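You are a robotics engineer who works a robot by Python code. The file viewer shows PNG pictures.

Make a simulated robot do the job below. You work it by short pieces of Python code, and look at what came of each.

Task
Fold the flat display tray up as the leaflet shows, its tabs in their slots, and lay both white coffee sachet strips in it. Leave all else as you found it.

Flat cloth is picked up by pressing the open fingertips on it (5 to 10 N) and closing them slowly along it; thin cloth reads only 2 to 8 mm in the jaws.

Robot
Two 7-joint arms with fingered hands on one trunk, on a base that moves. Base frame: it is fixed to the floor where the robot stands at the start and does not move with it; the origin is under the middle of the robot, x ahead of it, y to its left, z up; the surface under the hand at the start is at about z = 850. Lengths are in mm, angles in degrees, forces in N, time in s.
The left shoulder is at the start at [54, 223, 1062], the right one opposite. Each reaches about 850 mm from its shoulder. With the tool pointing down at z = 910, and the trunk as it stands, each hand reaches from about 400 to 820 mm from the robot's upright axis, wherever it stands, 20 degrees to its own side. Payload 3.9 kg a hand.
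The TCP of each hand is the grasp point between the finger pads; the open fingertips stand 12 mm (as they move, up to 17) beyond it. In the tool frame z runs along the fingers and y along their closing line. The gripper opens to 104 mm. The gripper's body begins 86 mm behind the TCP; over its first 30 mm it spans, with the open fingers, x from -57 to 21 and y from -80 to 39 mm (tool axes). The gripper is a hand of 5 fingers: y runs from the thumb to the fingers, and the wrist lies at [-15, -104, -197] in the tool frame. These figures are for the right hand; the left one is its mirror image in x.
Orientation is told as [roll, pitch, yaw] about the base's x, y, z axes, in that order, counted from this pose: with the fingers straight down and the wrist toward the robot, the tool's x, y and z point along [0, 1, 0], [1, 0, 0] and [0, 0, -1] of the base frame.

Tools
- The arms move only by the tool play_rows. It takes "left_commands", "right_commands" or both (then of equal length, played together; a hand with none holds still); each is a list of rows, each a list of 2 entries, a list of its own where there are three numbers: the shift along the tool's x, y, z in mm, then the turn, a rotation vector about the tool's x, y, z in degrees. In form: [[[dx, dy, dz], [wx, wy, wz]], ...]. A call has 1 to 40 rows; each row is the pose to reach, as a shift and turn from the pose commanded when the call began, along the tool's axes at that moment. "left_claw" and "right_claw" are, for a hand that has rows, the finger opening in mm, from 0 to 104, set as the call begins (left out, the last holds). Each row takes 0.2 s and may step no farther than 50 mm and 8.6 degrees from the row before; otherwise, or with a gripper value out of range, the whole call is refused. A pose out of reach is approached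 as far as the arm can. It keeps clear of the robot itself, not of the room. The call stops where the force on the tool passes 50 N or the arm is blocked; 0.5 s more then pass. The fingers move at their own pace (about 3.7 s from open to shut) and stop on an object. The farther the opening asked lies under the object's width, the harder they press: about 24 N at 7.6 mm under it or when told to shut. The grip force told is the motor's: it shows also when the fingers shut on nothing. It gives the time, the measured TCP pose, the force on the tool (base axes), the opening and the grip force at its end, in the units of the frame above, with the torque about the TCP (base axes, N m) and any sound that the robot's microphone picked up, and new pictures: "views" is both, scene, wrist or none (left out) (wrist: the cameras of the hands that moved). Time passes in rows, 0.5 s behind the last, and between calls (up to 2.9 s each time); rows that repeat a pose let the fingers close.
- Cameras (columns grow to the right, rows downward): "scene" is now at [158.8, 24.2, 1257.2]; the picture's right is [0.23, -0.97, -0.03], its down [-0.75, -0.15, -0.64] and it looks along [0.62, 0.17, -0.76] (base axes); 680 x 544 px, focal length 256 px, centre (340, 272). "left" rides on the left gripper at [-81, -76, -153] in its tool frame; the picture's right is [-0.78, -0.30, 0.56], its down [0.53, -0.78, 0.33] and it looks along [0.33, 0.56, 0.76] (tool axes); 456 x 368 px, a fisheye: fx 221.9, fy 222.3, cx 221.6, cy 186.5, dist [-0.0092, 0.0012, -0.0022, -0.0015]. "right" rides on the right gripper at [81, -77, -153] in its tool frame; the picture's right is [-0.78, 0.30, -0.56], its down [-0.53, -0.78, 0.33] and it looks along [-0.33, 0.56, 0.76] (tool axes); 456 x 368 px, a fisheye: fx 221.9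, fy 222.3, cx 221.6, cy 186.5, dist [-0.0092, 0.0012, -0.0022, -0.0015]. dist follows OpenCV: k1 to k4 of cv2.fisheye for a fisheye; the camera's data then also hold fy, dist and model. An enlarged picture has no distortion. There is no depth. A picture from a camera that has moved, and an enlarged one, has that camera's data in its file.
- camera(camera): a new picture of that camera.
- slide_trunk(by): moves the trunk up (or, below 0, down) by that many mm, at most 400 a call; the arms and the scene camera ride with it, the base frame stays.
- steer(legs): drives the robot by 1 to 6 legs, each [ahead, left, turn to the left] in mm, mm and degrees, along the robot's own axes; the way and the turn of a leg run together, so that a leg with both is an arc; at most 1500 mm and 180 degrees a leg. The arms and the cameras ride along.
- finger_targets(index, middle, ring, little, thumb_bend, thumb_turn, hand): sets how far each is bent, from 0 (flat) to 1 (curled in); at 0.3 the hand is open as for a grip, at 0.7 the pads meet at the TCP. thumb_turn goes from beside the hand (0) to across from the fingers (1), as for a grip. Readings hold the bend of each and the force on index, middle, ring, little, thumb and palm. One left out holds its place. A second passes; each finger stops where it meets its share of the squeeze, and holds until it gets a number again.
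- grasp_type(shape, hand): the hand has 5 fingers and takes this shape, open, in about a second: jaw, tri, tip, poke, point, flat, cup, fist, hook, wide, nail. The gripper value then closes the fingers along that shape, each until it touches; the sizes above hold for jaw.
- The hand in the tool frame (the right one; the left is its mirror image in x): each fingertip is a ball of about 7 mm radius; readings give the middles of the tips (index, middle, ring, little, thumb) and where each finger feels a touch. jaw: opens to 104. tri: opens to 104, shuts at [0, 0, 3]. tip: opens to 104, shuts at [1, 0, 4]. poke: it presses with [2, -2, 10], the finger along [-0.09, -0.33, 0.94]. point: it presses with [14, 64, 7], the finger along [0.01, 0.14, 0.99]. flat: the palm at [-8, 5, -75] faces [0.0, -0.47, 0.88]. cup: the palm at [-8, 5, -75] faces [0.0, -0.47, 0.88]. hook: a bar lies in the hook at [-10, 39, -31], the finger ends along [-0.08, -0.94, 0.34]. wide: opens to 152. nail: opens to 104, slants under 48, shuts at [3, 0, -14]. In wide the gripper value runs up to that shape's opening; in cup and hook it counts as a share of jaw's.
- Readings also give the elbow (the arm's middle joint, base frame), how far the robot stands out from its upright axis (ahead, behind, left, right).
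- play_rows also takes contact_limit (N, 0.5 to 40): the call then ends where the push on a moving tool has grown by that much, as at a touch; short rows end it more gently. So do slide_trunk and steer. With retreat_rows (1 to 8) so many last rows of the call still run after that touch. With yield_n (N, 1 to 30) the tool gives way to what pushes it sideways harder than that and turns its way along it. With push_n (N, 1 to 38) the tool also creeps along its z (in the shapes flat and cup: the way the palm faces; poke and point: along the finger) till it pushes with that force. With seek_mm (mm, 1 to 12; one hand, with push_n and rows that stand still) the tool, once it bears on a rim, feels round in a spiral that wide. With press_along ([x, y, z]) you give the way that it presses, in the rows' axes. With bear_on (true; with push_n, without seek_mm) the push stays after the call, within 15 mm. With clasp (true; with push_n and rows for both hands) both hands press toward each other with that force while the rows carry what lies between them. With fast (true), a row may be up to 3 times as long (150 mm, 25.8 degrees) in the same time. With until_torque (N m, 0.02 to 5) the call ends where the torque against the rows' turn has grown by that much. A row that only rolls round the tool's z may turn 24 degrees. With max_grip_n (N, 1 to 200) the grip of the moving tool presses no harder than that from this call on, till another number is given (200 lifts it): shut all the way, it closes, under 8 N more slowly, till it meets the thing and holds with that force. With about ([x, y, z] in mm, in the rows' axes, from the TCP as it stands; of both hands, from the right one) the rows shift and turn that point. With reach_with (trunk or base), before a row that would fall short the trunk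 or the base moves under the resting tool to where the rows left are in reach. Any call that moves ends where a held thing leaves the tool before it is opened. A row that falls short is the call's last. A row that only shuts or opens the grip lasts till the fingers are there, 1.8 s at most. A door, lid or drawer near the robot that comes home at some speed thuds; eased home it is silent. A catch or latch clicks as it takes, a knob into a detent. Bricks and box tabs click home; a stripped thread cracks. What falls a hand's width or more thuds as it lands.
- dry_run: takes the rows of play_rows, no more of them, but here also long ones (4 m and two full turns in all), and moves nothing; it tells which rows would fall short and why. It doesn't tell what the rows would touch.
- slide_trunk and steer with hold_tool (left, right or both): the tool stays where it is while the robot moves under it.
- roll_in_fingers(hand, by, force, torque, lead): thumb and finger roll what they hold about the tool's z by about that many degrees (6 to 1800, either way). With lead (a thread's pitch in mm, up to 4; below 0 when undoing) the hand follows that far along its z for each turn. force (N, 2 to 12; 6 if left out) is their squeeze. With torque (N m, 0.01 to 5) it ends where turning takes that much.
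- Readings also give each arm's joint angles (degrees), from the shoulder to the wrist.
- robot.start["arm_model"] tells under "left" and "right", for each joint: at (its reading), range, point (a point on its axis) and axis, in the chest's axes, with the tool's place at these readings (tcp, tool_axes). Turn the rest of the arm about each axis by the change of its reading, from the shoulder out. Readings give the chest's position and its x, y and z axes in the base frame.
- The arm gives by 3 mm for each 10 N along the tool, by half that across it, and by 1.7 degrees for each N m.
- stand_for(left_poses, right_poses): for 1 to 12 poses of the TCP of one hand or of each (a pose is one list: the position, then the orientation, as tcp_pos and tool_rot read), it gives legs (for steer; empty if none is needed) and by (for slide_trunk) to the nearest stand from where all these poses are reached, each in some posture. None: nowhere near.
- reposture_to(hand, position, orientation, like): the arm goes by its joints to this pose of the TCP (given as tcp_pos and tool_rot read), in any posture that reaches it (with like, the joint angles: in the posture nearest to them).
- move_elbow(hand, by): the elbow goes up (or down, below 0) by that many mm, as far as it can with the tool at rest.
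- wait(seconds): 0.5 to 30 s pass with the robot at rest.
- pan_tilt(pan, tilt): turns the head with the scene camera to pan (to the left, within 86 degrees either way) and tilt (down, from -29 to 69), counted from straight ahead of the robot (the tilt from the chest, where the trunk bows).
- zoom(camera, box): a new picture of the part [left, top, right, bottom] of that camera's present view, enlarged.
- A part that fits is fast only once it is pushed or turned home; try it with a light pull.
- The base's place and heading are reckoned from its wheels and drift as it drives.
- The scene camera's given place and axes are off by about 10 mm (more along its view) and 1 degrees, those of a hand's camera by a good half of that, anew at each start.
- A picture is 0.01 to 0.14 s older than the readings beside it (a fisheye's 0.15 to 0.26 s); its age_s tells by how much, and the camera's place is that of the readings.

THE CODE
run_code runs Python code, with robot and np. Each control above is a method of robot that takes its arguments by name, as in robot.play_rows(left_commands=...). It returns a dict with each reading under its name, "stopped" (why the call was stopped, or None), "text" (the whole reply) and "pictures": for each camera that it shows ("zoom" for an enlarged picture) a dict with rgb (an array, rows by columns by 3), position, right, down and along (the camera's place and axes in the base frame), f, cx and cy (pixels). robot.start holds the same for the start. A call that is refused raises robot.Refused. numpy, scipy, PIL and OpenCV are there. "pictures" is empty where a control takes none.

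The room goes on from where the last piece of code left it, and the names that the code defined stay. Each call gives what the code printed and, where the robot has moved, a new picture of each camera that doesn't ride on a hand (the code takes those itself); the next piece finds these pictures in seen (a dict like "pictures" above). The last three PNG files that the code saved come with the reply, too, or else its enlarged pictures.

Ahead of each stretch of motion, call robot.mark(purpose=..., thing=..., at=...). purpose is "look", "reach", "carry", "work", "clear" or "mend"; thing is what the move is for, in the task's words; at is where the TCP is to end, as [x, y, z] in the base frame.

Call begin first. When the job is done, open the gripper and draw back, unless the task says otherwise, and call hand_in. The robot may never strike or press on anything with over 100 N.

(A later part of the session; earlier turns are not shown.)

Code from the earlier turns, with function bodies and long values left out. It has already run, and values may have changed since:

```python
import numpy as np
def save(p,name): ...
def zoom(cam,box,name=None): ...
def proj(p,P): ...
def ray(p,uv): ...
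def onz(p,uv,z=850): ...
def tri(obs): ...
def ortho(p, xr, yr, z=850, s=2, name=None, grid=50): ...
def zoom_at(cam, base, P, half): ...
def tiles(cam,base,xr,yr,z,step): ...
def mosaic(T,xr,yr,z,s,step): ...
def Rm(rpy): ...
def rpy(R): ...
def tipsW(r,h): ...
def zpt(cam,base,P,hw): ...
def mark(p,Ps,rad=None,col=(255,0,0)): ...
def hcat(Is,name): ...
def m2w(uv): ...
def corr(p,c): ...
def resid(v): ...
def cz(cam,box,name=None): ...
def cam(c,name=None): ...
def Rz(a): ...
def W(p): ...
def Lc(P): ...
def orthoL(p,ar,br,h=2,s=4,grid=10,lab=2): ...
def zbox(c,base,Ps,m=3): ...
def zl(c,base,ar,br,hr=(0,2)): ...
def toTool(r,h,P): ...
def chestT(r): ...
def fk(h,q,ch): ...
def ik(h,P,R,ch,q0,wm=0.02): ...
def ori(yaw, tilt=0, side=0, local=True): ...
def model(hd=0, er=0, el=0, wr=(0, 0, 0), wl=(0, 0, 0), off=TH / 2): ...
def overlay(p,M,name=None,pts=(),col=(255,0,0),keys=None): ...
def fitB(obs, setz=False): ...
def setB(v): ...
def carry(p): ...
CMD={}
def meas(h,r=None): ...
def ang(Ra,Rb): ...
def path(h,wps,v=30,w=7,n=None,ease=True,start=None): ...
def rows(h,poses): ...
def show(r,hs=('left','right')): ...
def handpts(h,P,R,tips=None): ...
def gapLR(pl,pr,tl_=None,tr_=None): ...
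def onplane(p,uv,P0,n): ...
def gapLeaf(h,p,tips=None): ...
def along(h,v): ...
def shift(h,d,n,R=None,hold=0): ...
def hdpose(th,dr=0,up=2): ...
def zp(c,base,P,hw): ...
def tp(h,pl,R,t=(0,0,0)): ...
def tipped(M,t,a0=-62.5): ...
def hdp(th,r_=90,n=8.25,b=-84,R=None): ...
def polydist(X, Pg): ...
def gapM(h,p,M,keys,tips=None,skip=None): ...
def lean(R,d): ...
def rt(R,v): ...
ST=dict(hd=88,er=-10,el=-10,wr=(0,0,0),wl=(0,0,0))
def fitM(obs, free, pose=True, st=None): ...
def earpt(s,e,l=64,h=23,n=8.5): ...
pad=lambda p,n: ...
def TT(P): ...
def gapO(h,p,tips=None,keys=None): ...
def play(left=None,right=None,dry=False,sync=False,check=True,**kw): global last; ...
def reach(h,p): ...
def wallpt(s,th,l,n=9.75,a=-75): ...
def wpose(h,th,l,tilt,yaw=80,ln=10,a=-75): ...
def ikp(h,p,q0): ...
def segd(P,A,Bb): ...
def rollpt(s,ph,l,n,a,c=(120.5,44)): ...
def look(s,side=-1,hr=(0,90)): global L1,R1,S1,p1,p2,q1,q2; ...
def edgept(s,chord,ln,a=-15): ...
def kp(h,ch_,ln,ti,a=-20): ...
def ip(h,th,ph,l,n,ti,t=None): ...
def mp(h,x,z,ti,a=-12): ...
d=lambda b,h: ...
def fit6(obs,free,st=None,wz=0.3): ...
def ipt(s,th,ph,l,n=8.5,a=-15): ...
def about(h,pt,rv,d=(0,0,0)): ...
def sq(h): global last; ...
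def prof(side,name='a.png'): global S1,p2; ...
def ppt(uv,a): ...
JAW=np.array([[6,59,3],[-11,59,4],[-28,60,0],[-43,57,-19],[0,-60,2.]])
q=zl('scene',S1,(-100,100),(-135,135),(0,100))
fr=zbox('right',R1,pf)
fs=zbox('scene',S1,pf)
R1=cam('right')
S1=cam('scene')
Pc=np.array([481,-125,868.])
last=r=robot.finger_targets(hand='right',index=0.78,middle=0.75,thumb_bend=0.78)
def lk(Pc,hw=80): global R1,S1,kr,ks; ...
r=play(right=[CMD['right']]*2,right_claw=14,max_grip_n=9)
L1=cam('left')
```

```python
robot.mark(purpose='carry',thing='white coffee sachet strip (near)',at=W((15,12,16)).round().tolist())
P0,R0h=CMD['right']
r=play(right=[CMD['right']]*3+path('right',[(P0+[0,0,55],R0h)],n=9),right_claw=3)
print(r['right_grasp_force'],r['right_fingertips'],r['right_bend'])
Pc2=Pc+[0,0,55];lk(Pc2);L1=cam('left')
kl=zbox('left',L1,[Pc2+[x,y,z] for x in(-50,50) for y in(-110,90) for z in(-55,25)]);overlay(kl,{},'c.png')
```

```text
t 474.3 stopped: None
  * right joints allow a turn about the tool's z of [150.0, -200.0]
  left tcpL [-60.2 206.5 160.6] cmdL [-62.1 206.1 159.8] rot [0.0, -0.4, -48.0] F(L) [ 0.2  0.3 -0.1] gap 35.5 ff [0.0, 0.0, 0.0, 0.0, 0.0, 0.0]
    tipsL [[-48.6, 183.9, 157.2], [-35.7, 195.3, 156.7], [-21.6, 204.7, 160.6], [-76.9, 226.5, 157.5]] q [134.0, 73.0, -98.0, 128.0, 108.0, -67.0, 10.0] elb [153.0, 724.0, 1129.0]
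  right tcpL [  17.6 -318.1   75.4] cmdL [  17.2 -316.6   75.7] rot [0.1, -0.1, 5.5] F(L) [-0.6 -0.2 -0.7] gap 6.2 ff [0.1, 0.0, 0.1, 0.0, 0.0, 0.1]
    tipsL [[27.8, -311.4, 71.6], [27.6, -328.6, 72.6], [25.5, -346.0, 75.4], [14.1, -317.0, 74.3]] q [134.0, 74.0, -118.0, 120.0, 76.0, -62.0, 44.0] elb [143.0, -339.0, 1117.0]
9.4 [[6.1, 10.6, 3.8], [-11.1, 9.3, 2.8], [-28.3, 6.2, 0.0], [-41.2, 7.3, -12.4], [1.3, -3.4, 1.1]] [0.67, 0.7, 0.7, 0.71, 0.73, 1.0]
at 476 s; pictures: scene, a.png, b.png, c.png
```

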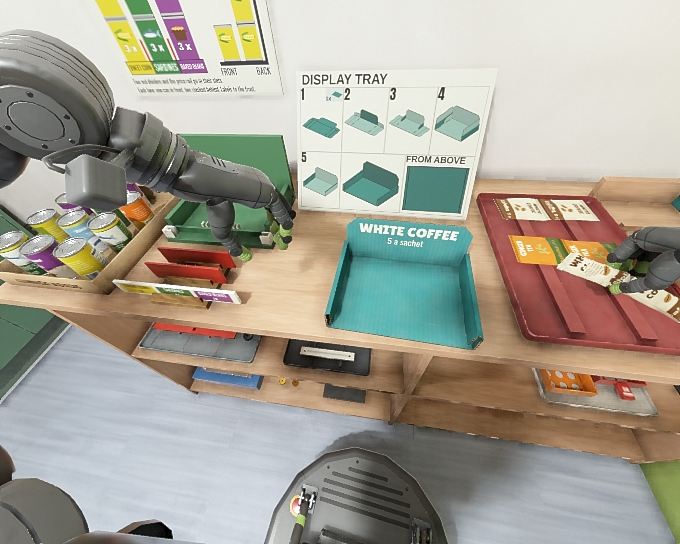

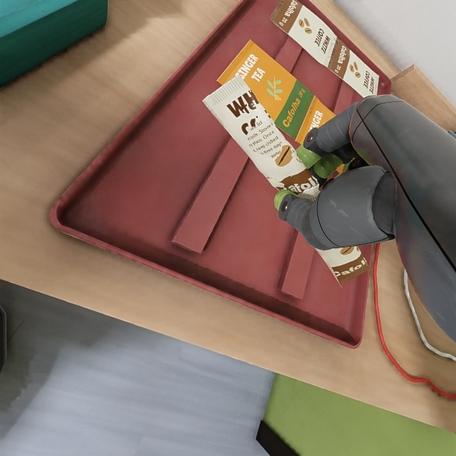

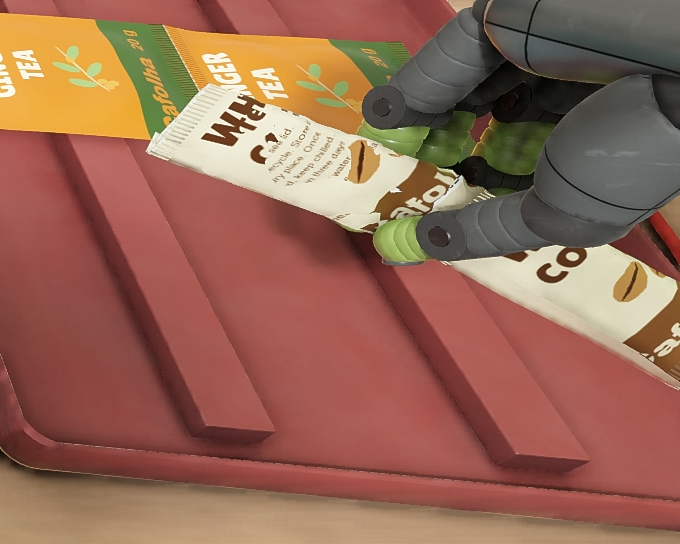

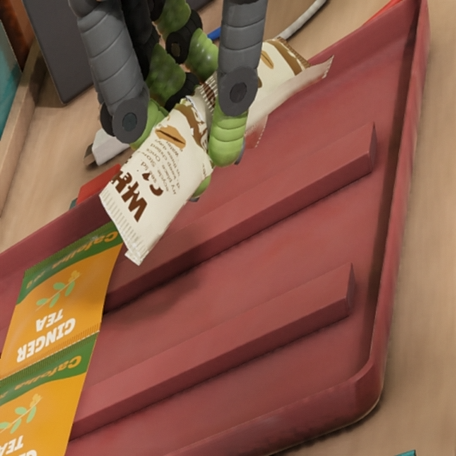

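```python
P,R=meas('right');E=[]
for o in [[(kr,(201,101)),(ks,(147,151)),(kl,(137,265))],[(kr,(236,76)),(ks,(212,85)),(kl,(100,195))],[(kr,(343,286)),(kl,(334,57))]]:
    X,res=tri(o);E.append(R.T@(X-P));print(X.round(1),np.round(res,1),E[-1].round(1))
kz=zbox('scene',S1,[np.array([x,y,z]) for x in(420,490) for y in(-240,-150) for z in(880,930)]);overlay(kz,{},'a.png')
kz2=zbox('right',R1,[np.array([x,y,z]) for x in(420,490) for y in(-240,-150) for z in(880,930)]);overlay(kz2,{},'b.png')
```

```text
[490.5 -34.  937.8] [0.7 1.2 0.9] [ 86.1  16.6 -12. ]
[499.  -41.6 965.5] [0.7 1.3 0.8] [ 77.8  24.3 -39.7]
[ 459.3 -226.8  884.1] [2.5 2.5] [-102.9  -33.1   41.2]
at 476 s; pictures: a.png, b.png
```

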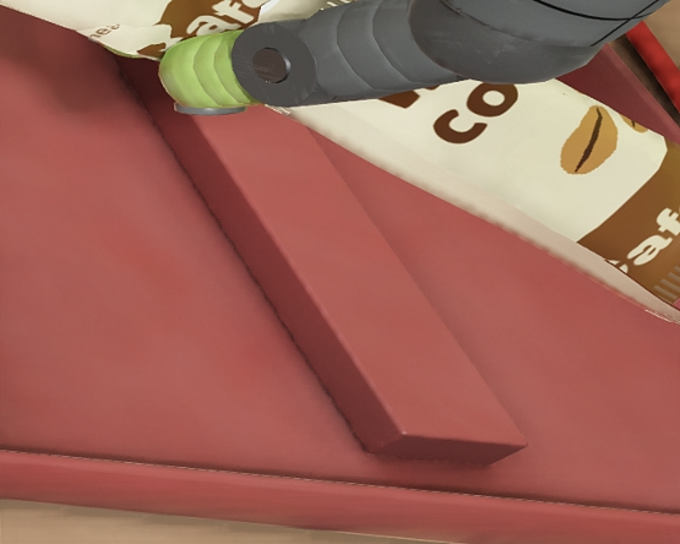

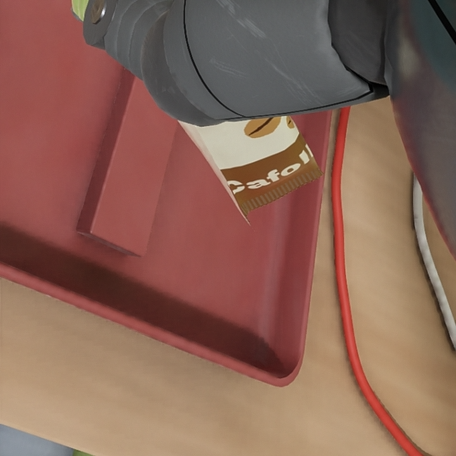

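```python
T56=np.array([[6,35,7],[-11,35,7],[-28,36,3],[-43,35,-13],[0,-35,5.]])
RP=ori(8)
pl=tp('right',(24,11,17),RP)
M=model(**ST)
pR=path('right',[(np.array([482,-85,962.]),ori(6,local=False)),(np.array([476,40,972.]),ori(8,local=False)),tp('right',(22,-8,116),RP),tp('right',(24,6,62),RP)],v=24,w=6)
print(len(pR),gapM('right',pl,M,['hd'],T56),min(gapM('right',p,M,['hd']) for p in pR),min(round(gapLR(CMD['left'],p)) for p in pR+[pl]))
play(right=pR+[pl],dry=True)
r=play(right=pR)
def lt():
    global S1,R1,L1,q,kr,kl
    S1=cam('scene');R1=cam('right');L1=cam('left')
    q=zl('scene',S1,(-100,100),(-130,130),(0,70));overlay(q,{},'a.png')
    kr=zl('right',R1,(-90,90),(-120,120),(0,50));kl=zl('left',L1,(-90,90),(-120,120),(0,70))
    hcat([overlay(kr,{}),overlay(kl,{})],'b.png')
lt()
```

```text
23 8 24 54
every row is in reach
right fingertips at the last pose, as now bent (base frame): [[486.0, 214.0, 863.0], [487.0, 197.0, 864.0], [487.0, 180.0, 867.0], [490.0, 166.0, 879.0], [473.0, 207.0, 866.0]]
t 481.1 stopped: None
  * right joints allow a turn about the tool's z of [130.0, -220.0]
  left tcpL [-60.4 207.4 160.3] cmdL [-62.1 206.1 159.8] rot [0.0, -0.4, -48.1] F(L) [0.2 0.6 0.7] gap 35.5 ff [0.0, 0.0, 0.1, 0.0, 0.1, 0.0]
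    tipsL [[-48.9, 184.8, 156.9], [-36.0, 196.1, 156.4], [-21.9, 205.6, 160.3], [-77.1, 227.4, 157.2]] q [134.0, 73.0, -98.0, 128.0, 108.0, -67.0, 10.0] elb [153.0, 724.0, 1129.0]
  right tcpL [23.1  3.  62.4] cmdL [25.5  5.2 62. ] rot [-0.1, 0.0, 10.0] F(L) [ 1.3  0.4 -0.5] gap 5.8 ff [0.0, 0.0, 0.0, 0.1, 0.0, 0.0]
    tipsL [[31.6, 11.3, 58.6], [34.4, -7.0, 59.9], [31.9, -24.4, 62.1], [19.6, 2.5, 61.3]] q [126.0, 19.0, -110.0, 114.0, 71.0, -67.0, 91.0] elb [336.0, -120.0, 1203.0]
at 483 s; pictures: scene, a.png, b.png
```

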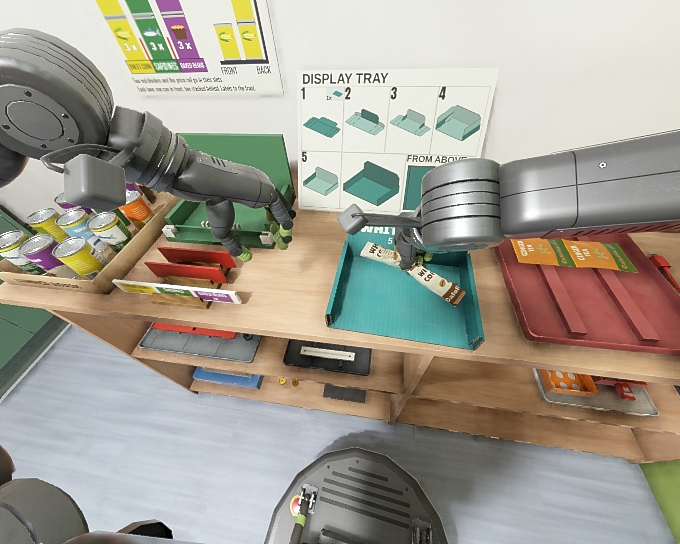

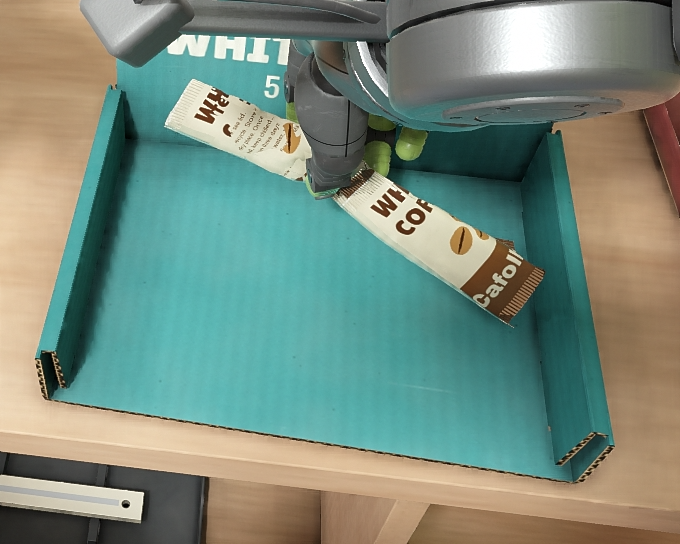

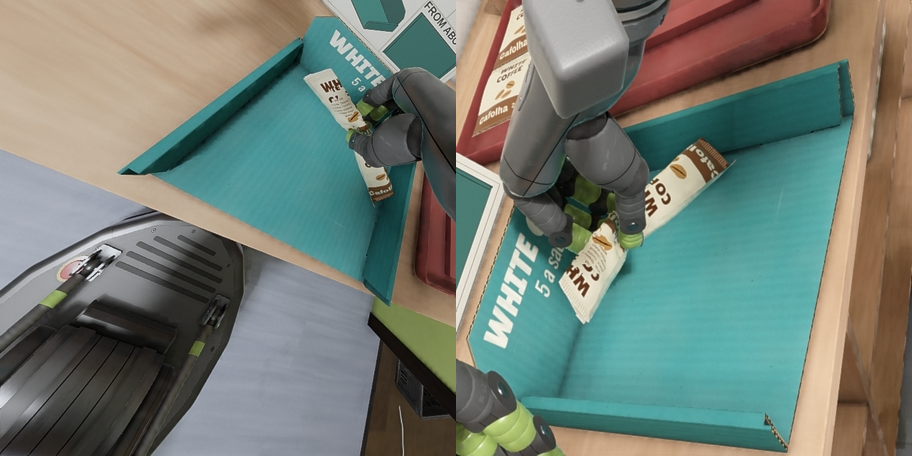

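```python
for o in [[(q,(514,326)),(kl,(279,160))],[(q,(545,270)),(kl,(244,138))],[(q,(165,126)),(kl,(130,323))],[(q,(191,80)),(kl,(102,283))]]:
    X,res=tri(o);print(Lc(X).round(1),np.round(res,1))
pl=tp('right',(26,14,17),RP)
r=play(right=path('right',[pl],n=7),contact_limit=5)
robot.mark(purpose='clear',thing='white coffee sachet strip (near)',at=(pl[0]+[0,0,70]).round().tolist())
r=play(right=[CMD['right']],right_claw=56)
lt()
```

```text
[ -12.8 -100.5    5.7] [0.2 0.2]
[  11.4 -112.4   23. ] [0.3 0.3]
[16.6 80.9 88.8] [1.7 1.7]
[ 22.5  69.9 115.3] [1.3 1.3]
t 485.9 stopped: None
  * right joints allow a turn about the tool's z of [130.0, -220.0]
  left tcpL [-60.4 207.2 160.4] cmdL [-62.1 206.1 159.8] rot [0.0, -0.4, -48.1] F(L) [ 0.7 -0.2  0.3] gap 35.5 ff [0.0, 0.0, 0.1, 0.1, 0.1, 0.0]
    tipsL [[-48.8, 184.6, 157.0], [-35.9, 195.9, 156.5], [-21.8, 205.3, 160.4], [-77.0, 227.2, 157.3]] q [134.0, 72.0, -98.0, 128.0, 108.0, -67.0, 10.0] elb [151.0, 724.0, 1130.0]
  right tcpL [24.2 13.8 19.1] cmdL [27.5 13.2 17. ] rot [-0.2, 0.0, 10.0] F(L) [-0.4 -0.2  0.9] gap 6.3 ff [0.0, 0.1, 0.0, 0.1, 0.0, 0.0]
    tipsL [[32.7, 22.2, 15.3], [35.5, 3.9, 16.6], [33.0, -13.5, 18.9], [20.1, 12.3, 17.5]] q [122.0, 16.0, -113.0, 113.0, 64.0, -65.0, 96.0] elb [352.0, -104.0, 1177.0]
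t 487.4 stopped: None
  * left_mean force [-0.08, -0.17, 0.0]
  * right_mean force [0.09, 0.06, 0.42]
  * right joints allow a turn about the tool's z of [130.0, -220.0]
  * heard click, click
  left tcpL [-60.3 207.2 160.4] cmdL [-62.1 206.1 159.8] rot [0.0, -0.4, -48.1] F(L) [-1.   0.   0.2] gap 35.5 ff [0.0, 0.0, 0.1, 0.0, 0.1, 0.0]
    tipsL [[-48.7, 184.6, 157.0], [-35.8, 195.9, 156.5], [-21.7, 205.3, 160.4], [-76.9, 227.2, 157.3]] q [134.0, 72.0, -98.0, 128.0, 108.0, -67.0, 10.0] elb [151.0, 724.0, 1130.0]
  right tcpL [24.2 13.8 18.8] cmdL [27.5 13.2 17. ] rot [-0.1, 0.0, 10.0] F(L) [-0.  -0.6  0. ] gap 54.6 ff [0.1, 0.0, 0.0, 0.0, 0.1, 0.1]
    tipsL [[58.1, 24.8, 14.5], [60.3, 7.9, 15.1], [62.3, -7.8, 17.8], [-10.9, 9.0, 15.9]] q [122.0, 17.0, -113.0, 113.0, 64.0, -65.0, 96.0] elb [352.0, -104.0, 1177.0]
at 487 s; pictures: scene, a.png, b.png
```

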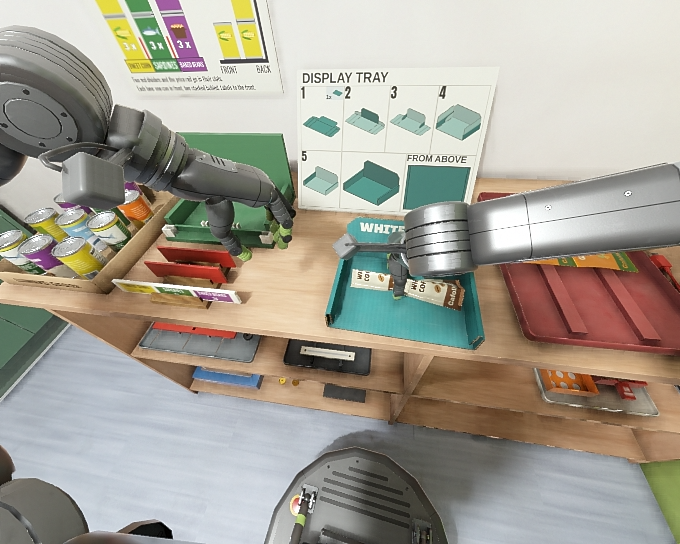

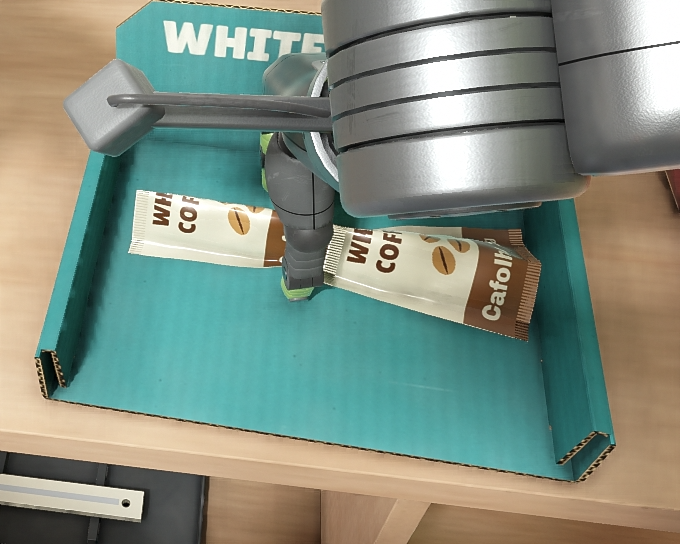

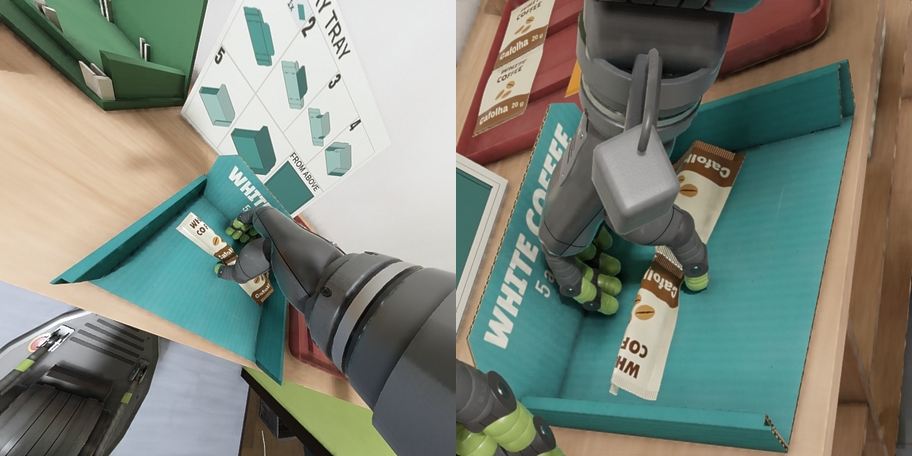

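```python
lt()
hcat([overlay(zl('left',L1,(-10,50),(-30,30),(0,20)),{}),overlay(zl('scene',S1,(-10,50),(-35,25),(0,20)),{})],'b.png')
hcat([overlay(zl('left',L1,(-90,-20),(-122,-108),(0,12)),{}),overlay(zl('scene',S1,(-97,-62),(-130,-92),(0,46)),{}),overlay(zl('scene',S1,(-97,-62),(92,130),(0,46)),{})],'c.png')
```

```text
at 487 s; pictures: a.png, b.png, c.png
```

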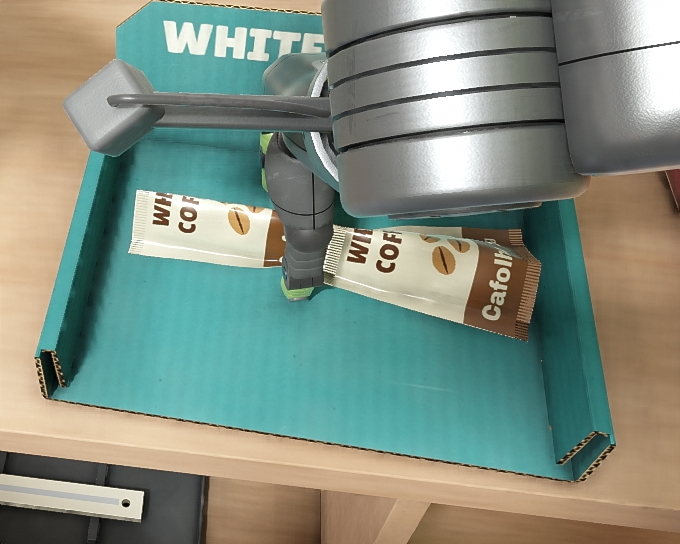

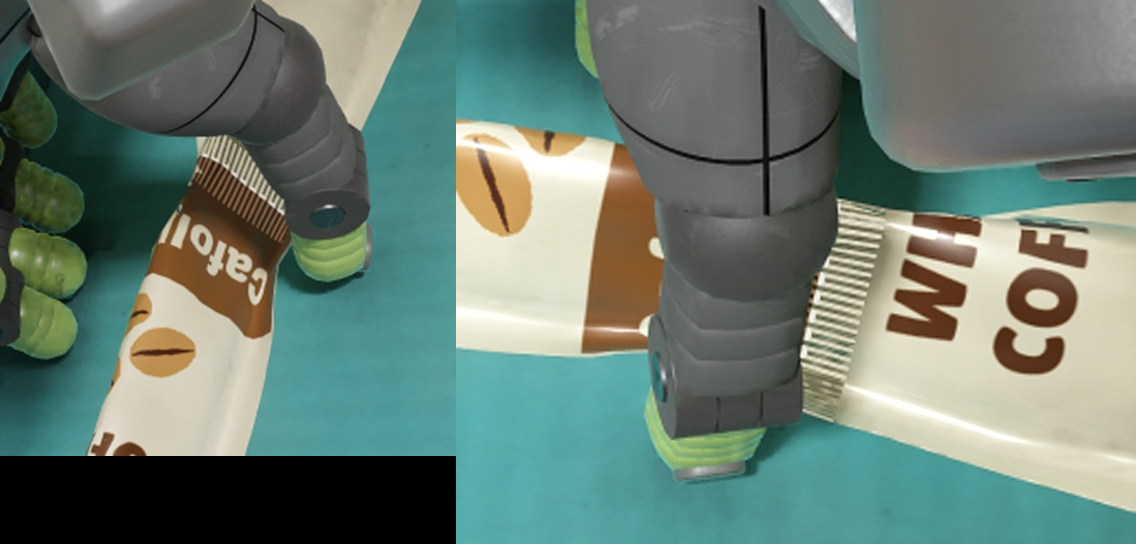

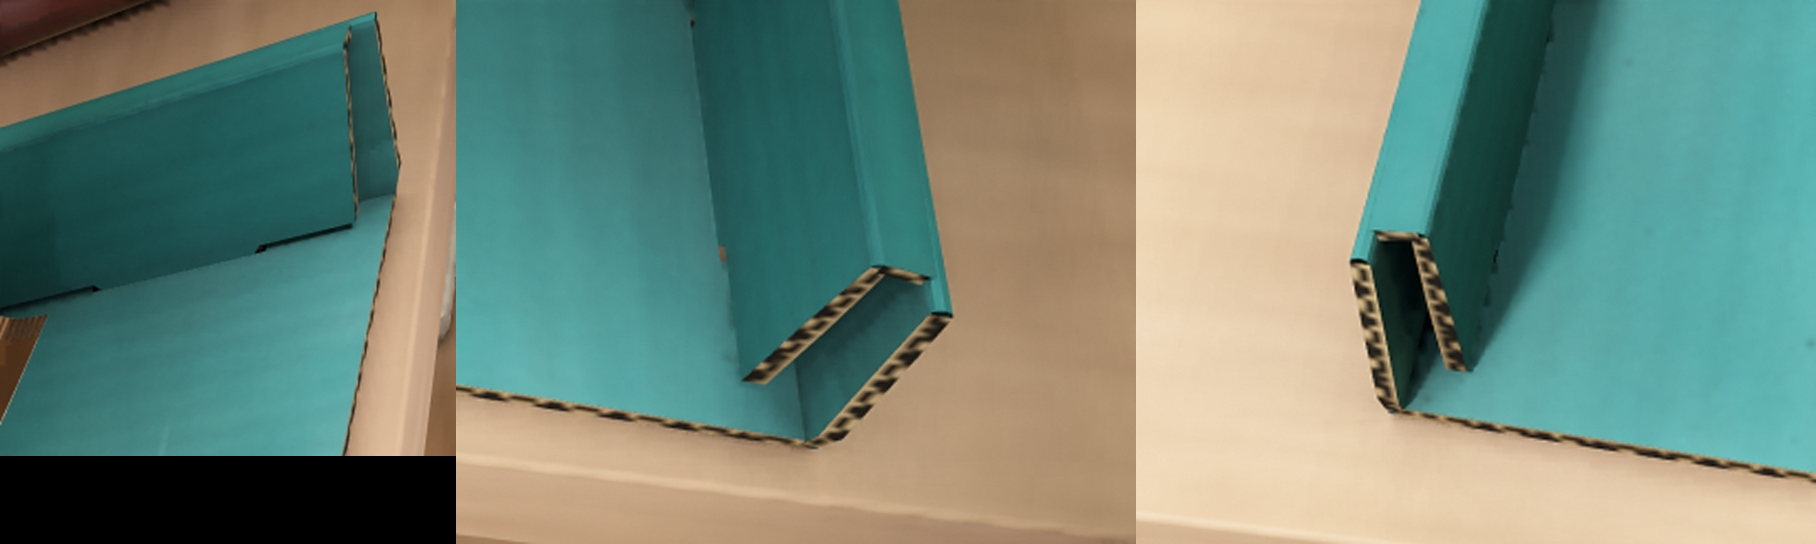

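```python
P0,R0h=CMD['right']
e=(np.array([492,120,985.]),ori(6,local=False))
pR=path('right',[(P0+[-6,0,45],R0h),(P0+[-6,-15,100],R0h),e],v=20)
print([gapM('right',p,model(**ST),['hd'],JAW) for p in pR])
r=play(right=pR,right_claw=70)
lt()
```

```text
[-7, -5, -2, 1, 3, 5, 8, 14, 17, 20, 21, 22, 22, 22]
t 490.7 stopped: None
  * right joints allow a turn about the tool's z of [140.0, -210.0]
  left tcpL [-60.6 207.3 160.4] cmdL [-62.1 206.1 159.8] rot [0.0, -0.4, -48.1] F(L) [-0.2  0.1  0.3] gap 35.5 ff [0.0, 0.1, 0.1, 0.1, 0.0, 0.0]
    tipsL [[-49.0, 184.7, 157.0], [-36.1, 196.0, 156.5], [-22.0, 205.5, 160.4], [-77.2, 227.3, 157.3]] q [134.0, 73.0, -98.0, 128.0, 108.0, -67.0, 10.0] elb [152.0, 726.0, 1128.0]
  right tcpL [ 30.9 -78.4 135.8] cmdL [ 35.4 -77.3 134.8] rot [-0.2, -0.1, 6.2] F(L) [-1.   0.1 -0.4] gap 68.6 ff [0.0, 0.0, 0.0, 0.1, 0.1, 0.1]
    tipsL [[71.9, -69.3, 131.8], [73.1, -86.1, 131.8], [74.7, -102.5, 135.1], [-12.2, -81.5, 132.9]] q [134.0, 33.0, -108.0, 115.0, 81.0, -70.0, 78.0] elb [287.0, -192.0, 1221.0]
at 491 s; pictures: scene, a.png, b.png
```

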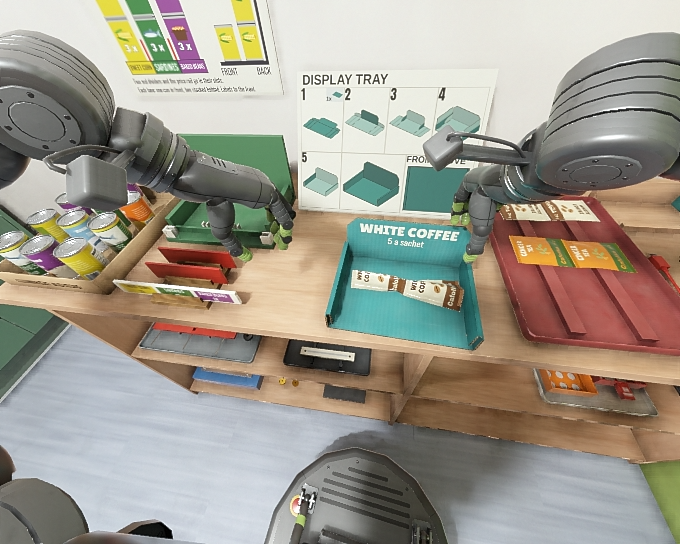

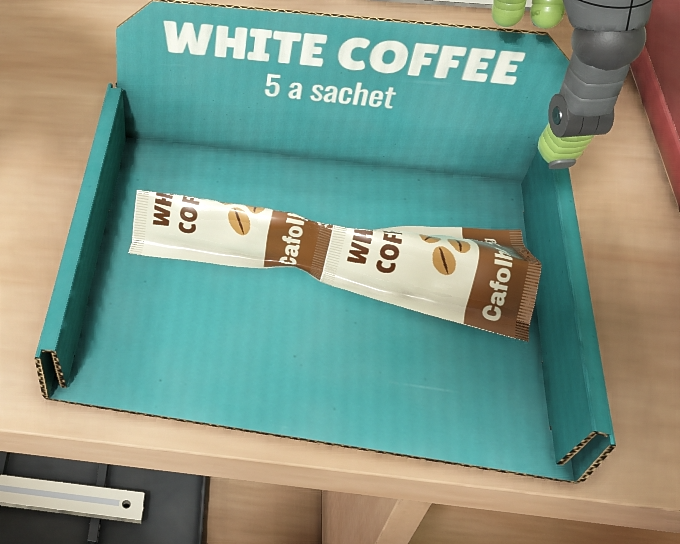

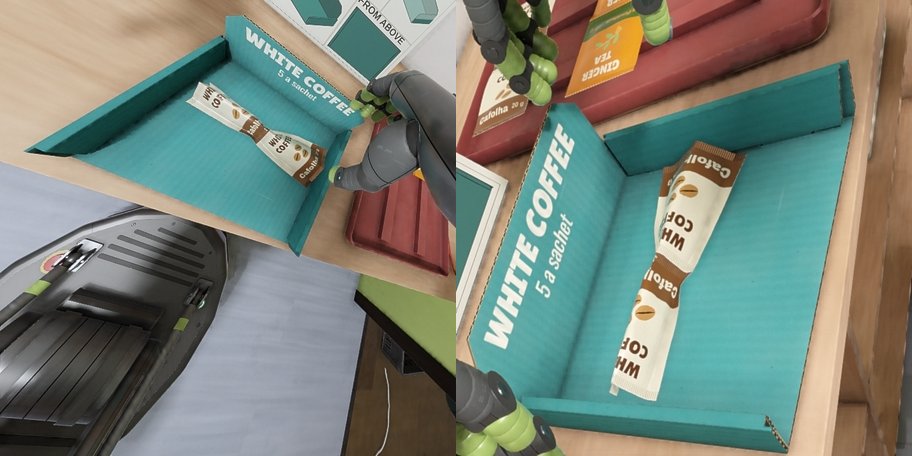

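```python
s1=zl('scene',S1,(-20,50),(-5,100),(0,25));s2=zl('scene',S1,(-25,50),(-115,10),(0,25))
l1=zl('left',L1,(-20,50),(-5,100),(0,25));l2=zl('left',L1,(-25,50),(-115,10),(0,25))
r1=zl('right',R1,(-20,50),(-5,100),(0,25));r2=zl('right',R1,(-25,50),(-115,10),(0,25))
hcat([overlay(s1,{}),overlay(s2,{})],'a.png');hcat([overlay(l1,{}),overlay(l2,{})],'b.png');hcat([overlay(r1,{}),overlay(r2,{})],'c.png')
```

```text
at 491 s; pictures: a.png, b.png, c.png
```

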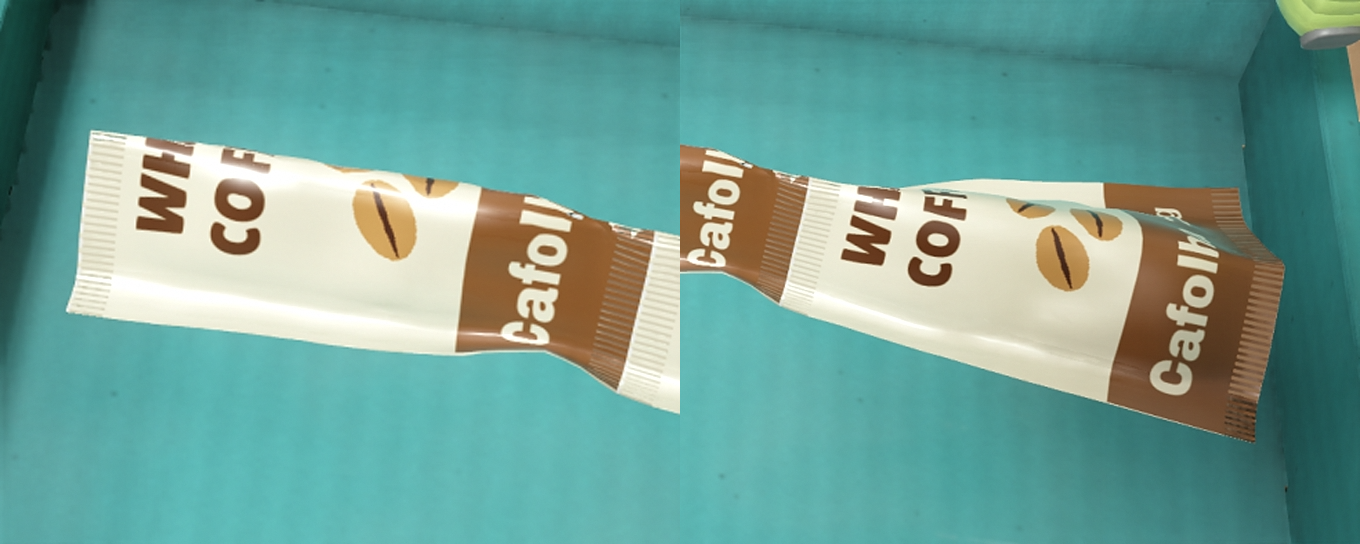

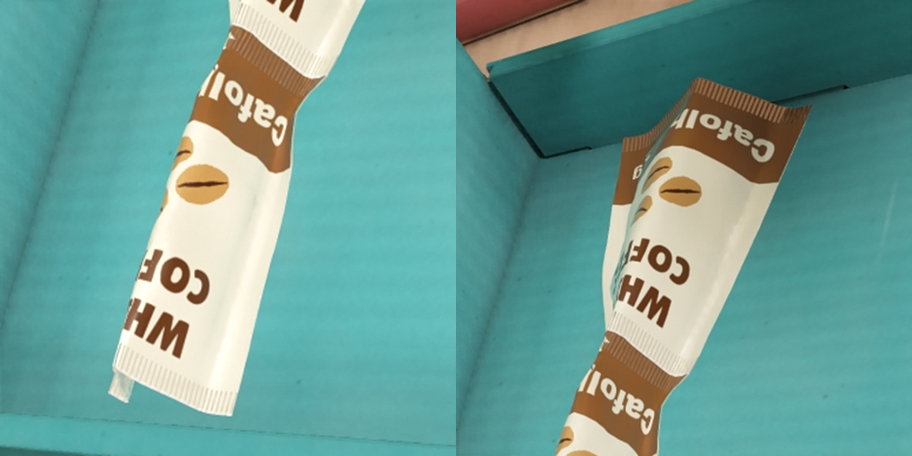

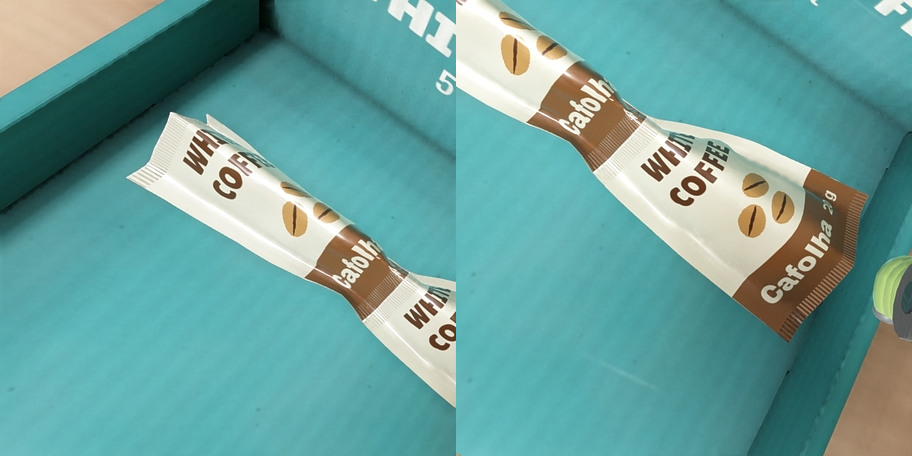

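```python
for n_,o in [('L near',[(s1,(66,312)),(l1,(232,415)),(r1,(126,177))]),('L nfold',[(s1,(77,275)),(l1,(196,410)),(r1,(147,163))]),('L ridge',[(s1,(91,131)),(l1,(113,367)),(r1,(170,112))]),('L far',[(l1,(108,393)),(r1,(207,114))]),
 ('R near',[(s2,(575,442)),(l2,(355,105)),(r2,(334,342))]),('R ridge',[(s2,(605,265)),(l2,(243,77)),(r2,(400,262))]),('R far',[(s2,(559,189)),(l2,(167,137)),(r2,(412,195))]),
 ('S near',[(s1,(619,389)),(l1,(327,77)),(r1,(363,320))]),('S ridge',[(s1,(655,232)),(l1,(231,25)),(r1,(408,273))]),('R farbrown',[(s2,(424,183)),(l2,(156,205)),(r2,(353,167))]),('R nearbrown',[(s2,(428,402)),(l2,(322,182)),(r2,(277,297))])]:
    X,res=tri(o);print(n_,Lc(X).round(1),np.round(res,1))
hcat([orthoL(r1,(-30,70),(-10,110),h=4,s=5),orthoL(r2,(-30,70),(-120,-10),h=4,s=5)],'a.png')
for n_,a_,b_ in [('farL',(133,90),(63,208)),('nearL',(88,159),(109,308)),('farS',(259,205),(281,211)),('nearS',(235,283),(351,314))]:
    X,res=tri([(fr,a_),(fs,b_)]);print(n_,X.round(1),np.round(res,1),onz(fs,b_,868).round(1),onz(fr,a_,868).round(1))
```

```text
L near [ 0.9 97.6  6.7] [1.  1.  0.4]
L nfold [ 9.8 97.   7.7] [1.5 2.4 1. ]
L ridge [23.  96.2 33.5] [0.9 1.  0.4]
L far [36.1 95.8 14.2] [0.8 0.8]
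R near [ -21.  -105.8    5.2] [0.4 0.9 0.6]
R ridge [  13.6 -110.2   23.5] [0.1 0.4 0.4]
R far [  46.5 -107.4    9. ] [0.6 1.  0.6]
S near [-1.8 -4.   7.2] [0.7 0.6 0.5]
S ridge [18.  -6.8 30.1] [1.1 0.7 0.8]
R farbrown [ 42.4 -76.1  10.3] [1.  0.9 0.9]
R nearbrown [-16.6 -75.2   6.6] [0.4 0.9 0.6]
farL [777.1  -6.8 871.2] [0.4 0.4] [781.5  -8.5 868. ] [783.8  -6.2 868. ]
nearL [698.7 -15.8 871. ] [0.3 0.3] [702.5 -17.5 868. ] [703.6 -15.3 868. ]
farS [ 786.5 -105.8  873.4] [0.4 0.4] [ 794.6 -110.   868. ] [ 797.6 -107.5  868. ]
nearS [ 707.3 -115.7  873.9] [0.3 0.3] [ 715.1 -120.7  868. ] [ 716.8 -117.8  868. ]
at 491 s; pictures: a.png
```

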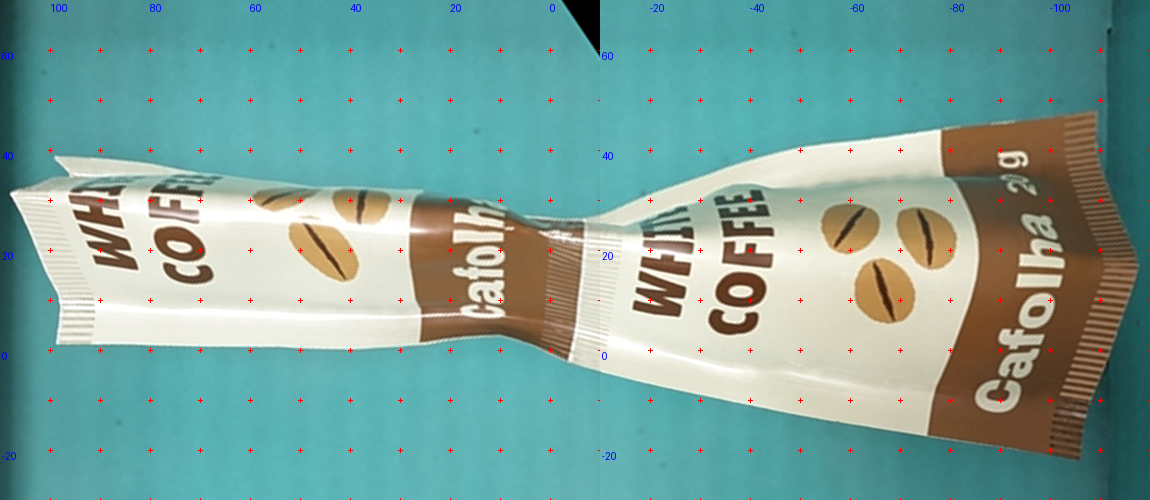

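```python
T20=np.array([[6,17,5],[-11,17,5],[-28,18,1],[-43,18,-12],[0,-17,4.]])
park2=(np.array([370,490,1030.]),ori(-45,0))
hv=tp('right',(20.5,81,50),ori(0));dn=tp('right',(20.5,81,20),ori(0))
pL=path('left',[park2],n=8)
pR=path('right',[tp('right',(22,30,105),ori(1)),tp('right',(20.5,76,70),ori(0)),hv],n=14)
pL=pad(pL,14)
print([round(gapLR(a_,b_,None,T20)) for a_,b_ in zip(pL,pR)],round(gapLR(park2,dn,None,T20)),gapM('right',dn,model(**ST),['hd','w1_2'],T56),reach('left',park2),gapO('left',park2))
robot.mark(purpose='mend',thing='white coffee sachet strip (near), smoothing its pleat',at=dn[0].round().tolist())
r=play(pL,pR,right_claw=21,max_grip_n=200)
def lc(ar,br,hr=(0,60)):
    global S1,R1,L1,s1,l1,r1
    S1=cam('scene');R1=cam('right');L1=cam('left');t=tipsW(last,'right')
    s1=zl('scene',S1,ar,br,hr);l1=zl('left',L1,ar,br,hr);r1=zl('right',R1,ar,br,hr)
    overlay(s1,{},'a.png',t);hcat([overlay(r1,{},None,t),overlay(l1,{},None,t)],'b.png')
lc((-15,55),(20,105))
```

```text
[142, 144, 142, 137, 132, 129, 124, 111, 95, 79, 67, 62, 59, 59] 63 13 338 ('div', 110)
t 494.5 stopped: None
  * left joints allow a turn about the tool's z of [170.0, -170.0]
  * right joints allow a turn about the tool's z of [90.0, -190.0]
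  left tcpL [-73.5 296.7 180.9] cmdL [-74.1 296.6 179.8] rot [-0.1, -0.6, -42.8] F(L) [-1.  -0.3  0.4] gap 35.5 ff [0.0, 0.1, 0.1, 0.0, 0.0, 0.1]
    tipsL [[-60.0, 275.2, 177.6], [-48.2, 287.7, 177.0], [-34.9, 298.4, 180.9], [-92.0, 315.1, 177.7]] q [136.0, 86.0, -94.0, 124.0, 112.0, -78.0, 0.0] elb [91.0, 742.0, 1091.0]
  right tcpL [20.5 80.  50.7] cmdL [22.  80.2 50. ] rot [0.1, 0.3, 2.3] F(L) [ 0.2 -0.2  0.1] gap 21.0 ff [0.1, 0.0, 0.1, 0.1, 0.0, 0.0]
    tipsL [[37.0, 86.3, 47.0], [37.4, 69.2, 47.4], [38.7, 52.9, 49.4], [2.5, 80.0, 48.8]] q [125.0, 4.0, -110.0, 103.0, 74.0, -72.0, 102.0] elb [352.0, -28.0, 1205.0]
at 494 s; pictures: scene, a.png, b.png
```

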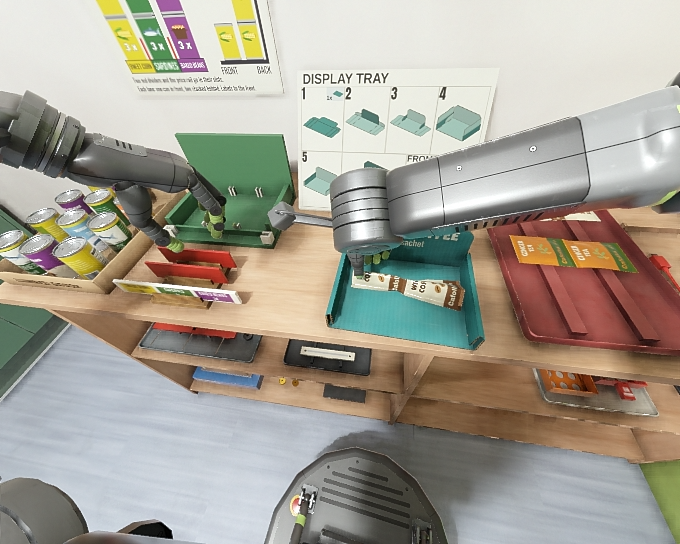

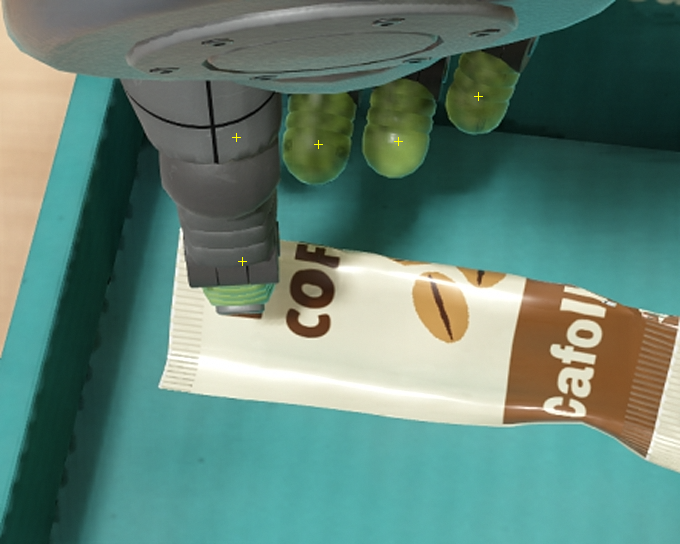

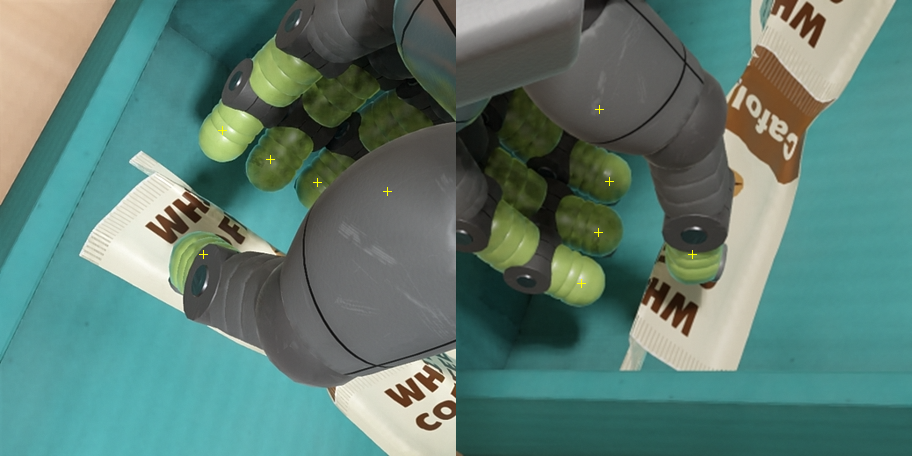

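```python
dn=tp('right',(19,84,18),ori(0,3))
r=play(right=path('right',[dn],n=7),contact_limit=6)
lc((-15,55),(20,105),(0,40))
```

```text
t 496.4 stopped: None
  * right joints allow a turn about the tool's z of [100.0, -60.0]
  left tcpL [-73.5 296.7 181. ] cmdL [-74.1 296.6 179.8] rot [-0.1, -0.6, -42.8] F(L) [-0.2 -0.8  0.8] gap 35.5 ff [0.0, 0.0, 0.1, 0.1, 0.2, 0.1]
    tipsL [[-60.0, 275.2, 177.7], [-48.2, 287.7, 177.1], [-34.9, 298.4, 181.0], [-92.0, 315.1, 177.8]] q [136.0, 85.0, -94.0, 124.0, 112.0, -78.0, 0.0] elb [94.0, 743.0, 1089.0]
  right tcpL [18.5 84.5 18.4] cmdL [20.5 83.2 18. ] rot [0.1, -2.8, 2.1] F(L) [ 1.5 -0.8  2.6] gap 21.0 ff [0.0, 0.1, 0.0, 0.1, 0.0, 0.1]
    tipsL [[35.2, 90.7, 15.6], [35.4, 74.2, 15.6], [36.6, 57.3, 18.0], [0.6, 84.5, 15.5]] q [122.0, 1.0, -112.0, 105.0, 67.0, -72.0, 109.0] elb [357.0, -18.0, 1189.0]
at 497 s; pictures: scene, a.png, b.png
```

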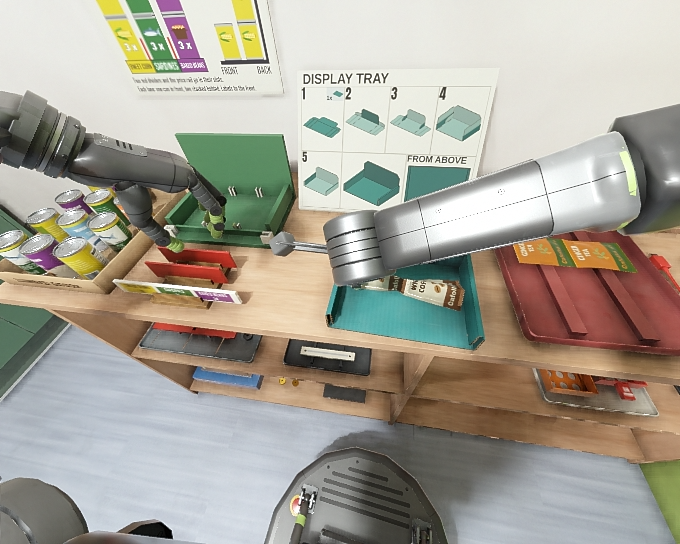

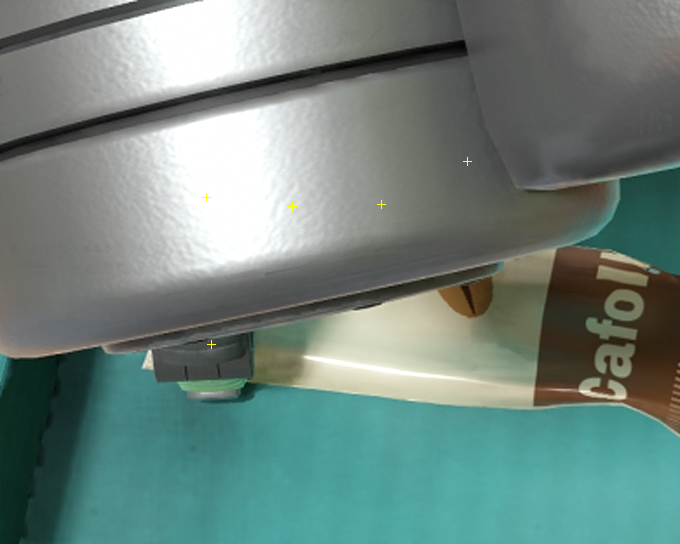

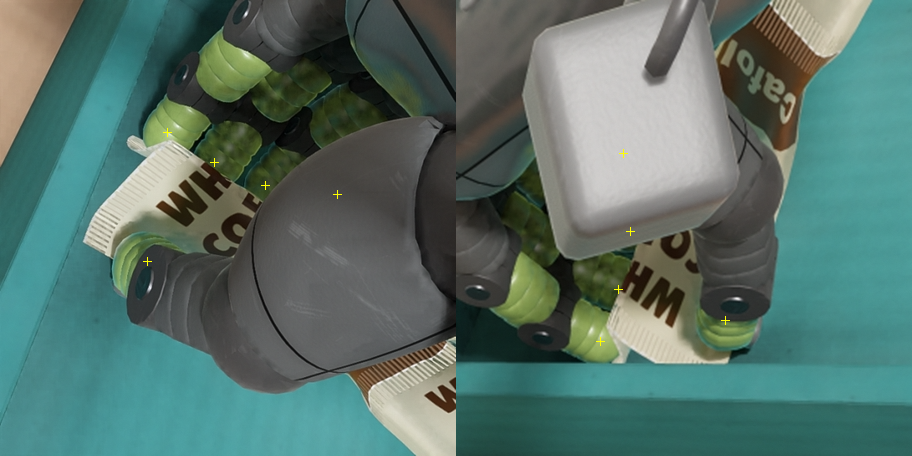

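```python
overlay(zl('right',R1,(15,45),(80,102),(5,25)),{},'c.png')
r=play(right=shift('right',(0,0,1),7),right_claw=58)
lc((-30,70),(0,105),(0,40))
```

```text
t 498.9 stopped: None
  * right joints allow a turn about the tool's z of [100.0, -60.0]
  left tcpL [-73.4 296.7 180.9] cmdL [-74.1 296.6 179.8] rot [-0.1, -0.6, -42.8] F(L) [ 0.4 -0.5 -0.3] gap 35.5 ff [0.0, 0.0, 0.0, 0.0, 0.1, 0.0]
    tipsL [[-59.9, 275.2, 177.6], [-48.1, 287.7, 177.0], [-34.8, 298.4, 180.9], [-91.9, 315.1, 177.7]] q [136.0, 85.0, -94.0, 124.0, 112.0, -78.0, 0.0] elb [94.0, 743.0, 1089.0]
  right tcpL [17.3 82.8 19.1] cmdL [20.5 83.2 19. ] rot [0.1, -2.7, 2.1] F(L) [-0.3 -0.7 -0.1] gap 57.8 ff [0.0, 0.0, 0.0, 0.0, 0.1, 0.0]
    tipsL [[53.6, 88.2, 18.4], [54.3, 72.0, 16.9], [53.0, 56.4, 20.6], [-18.9, 82.3, 13.5]] q [122.0, 2.0, -112.0, 105.0, 67.0, -72.0, 109.0] elb [356.0, -19.0, 1188.0]
at 499 s; pictures: scene, c.png, a.png, b.png
```

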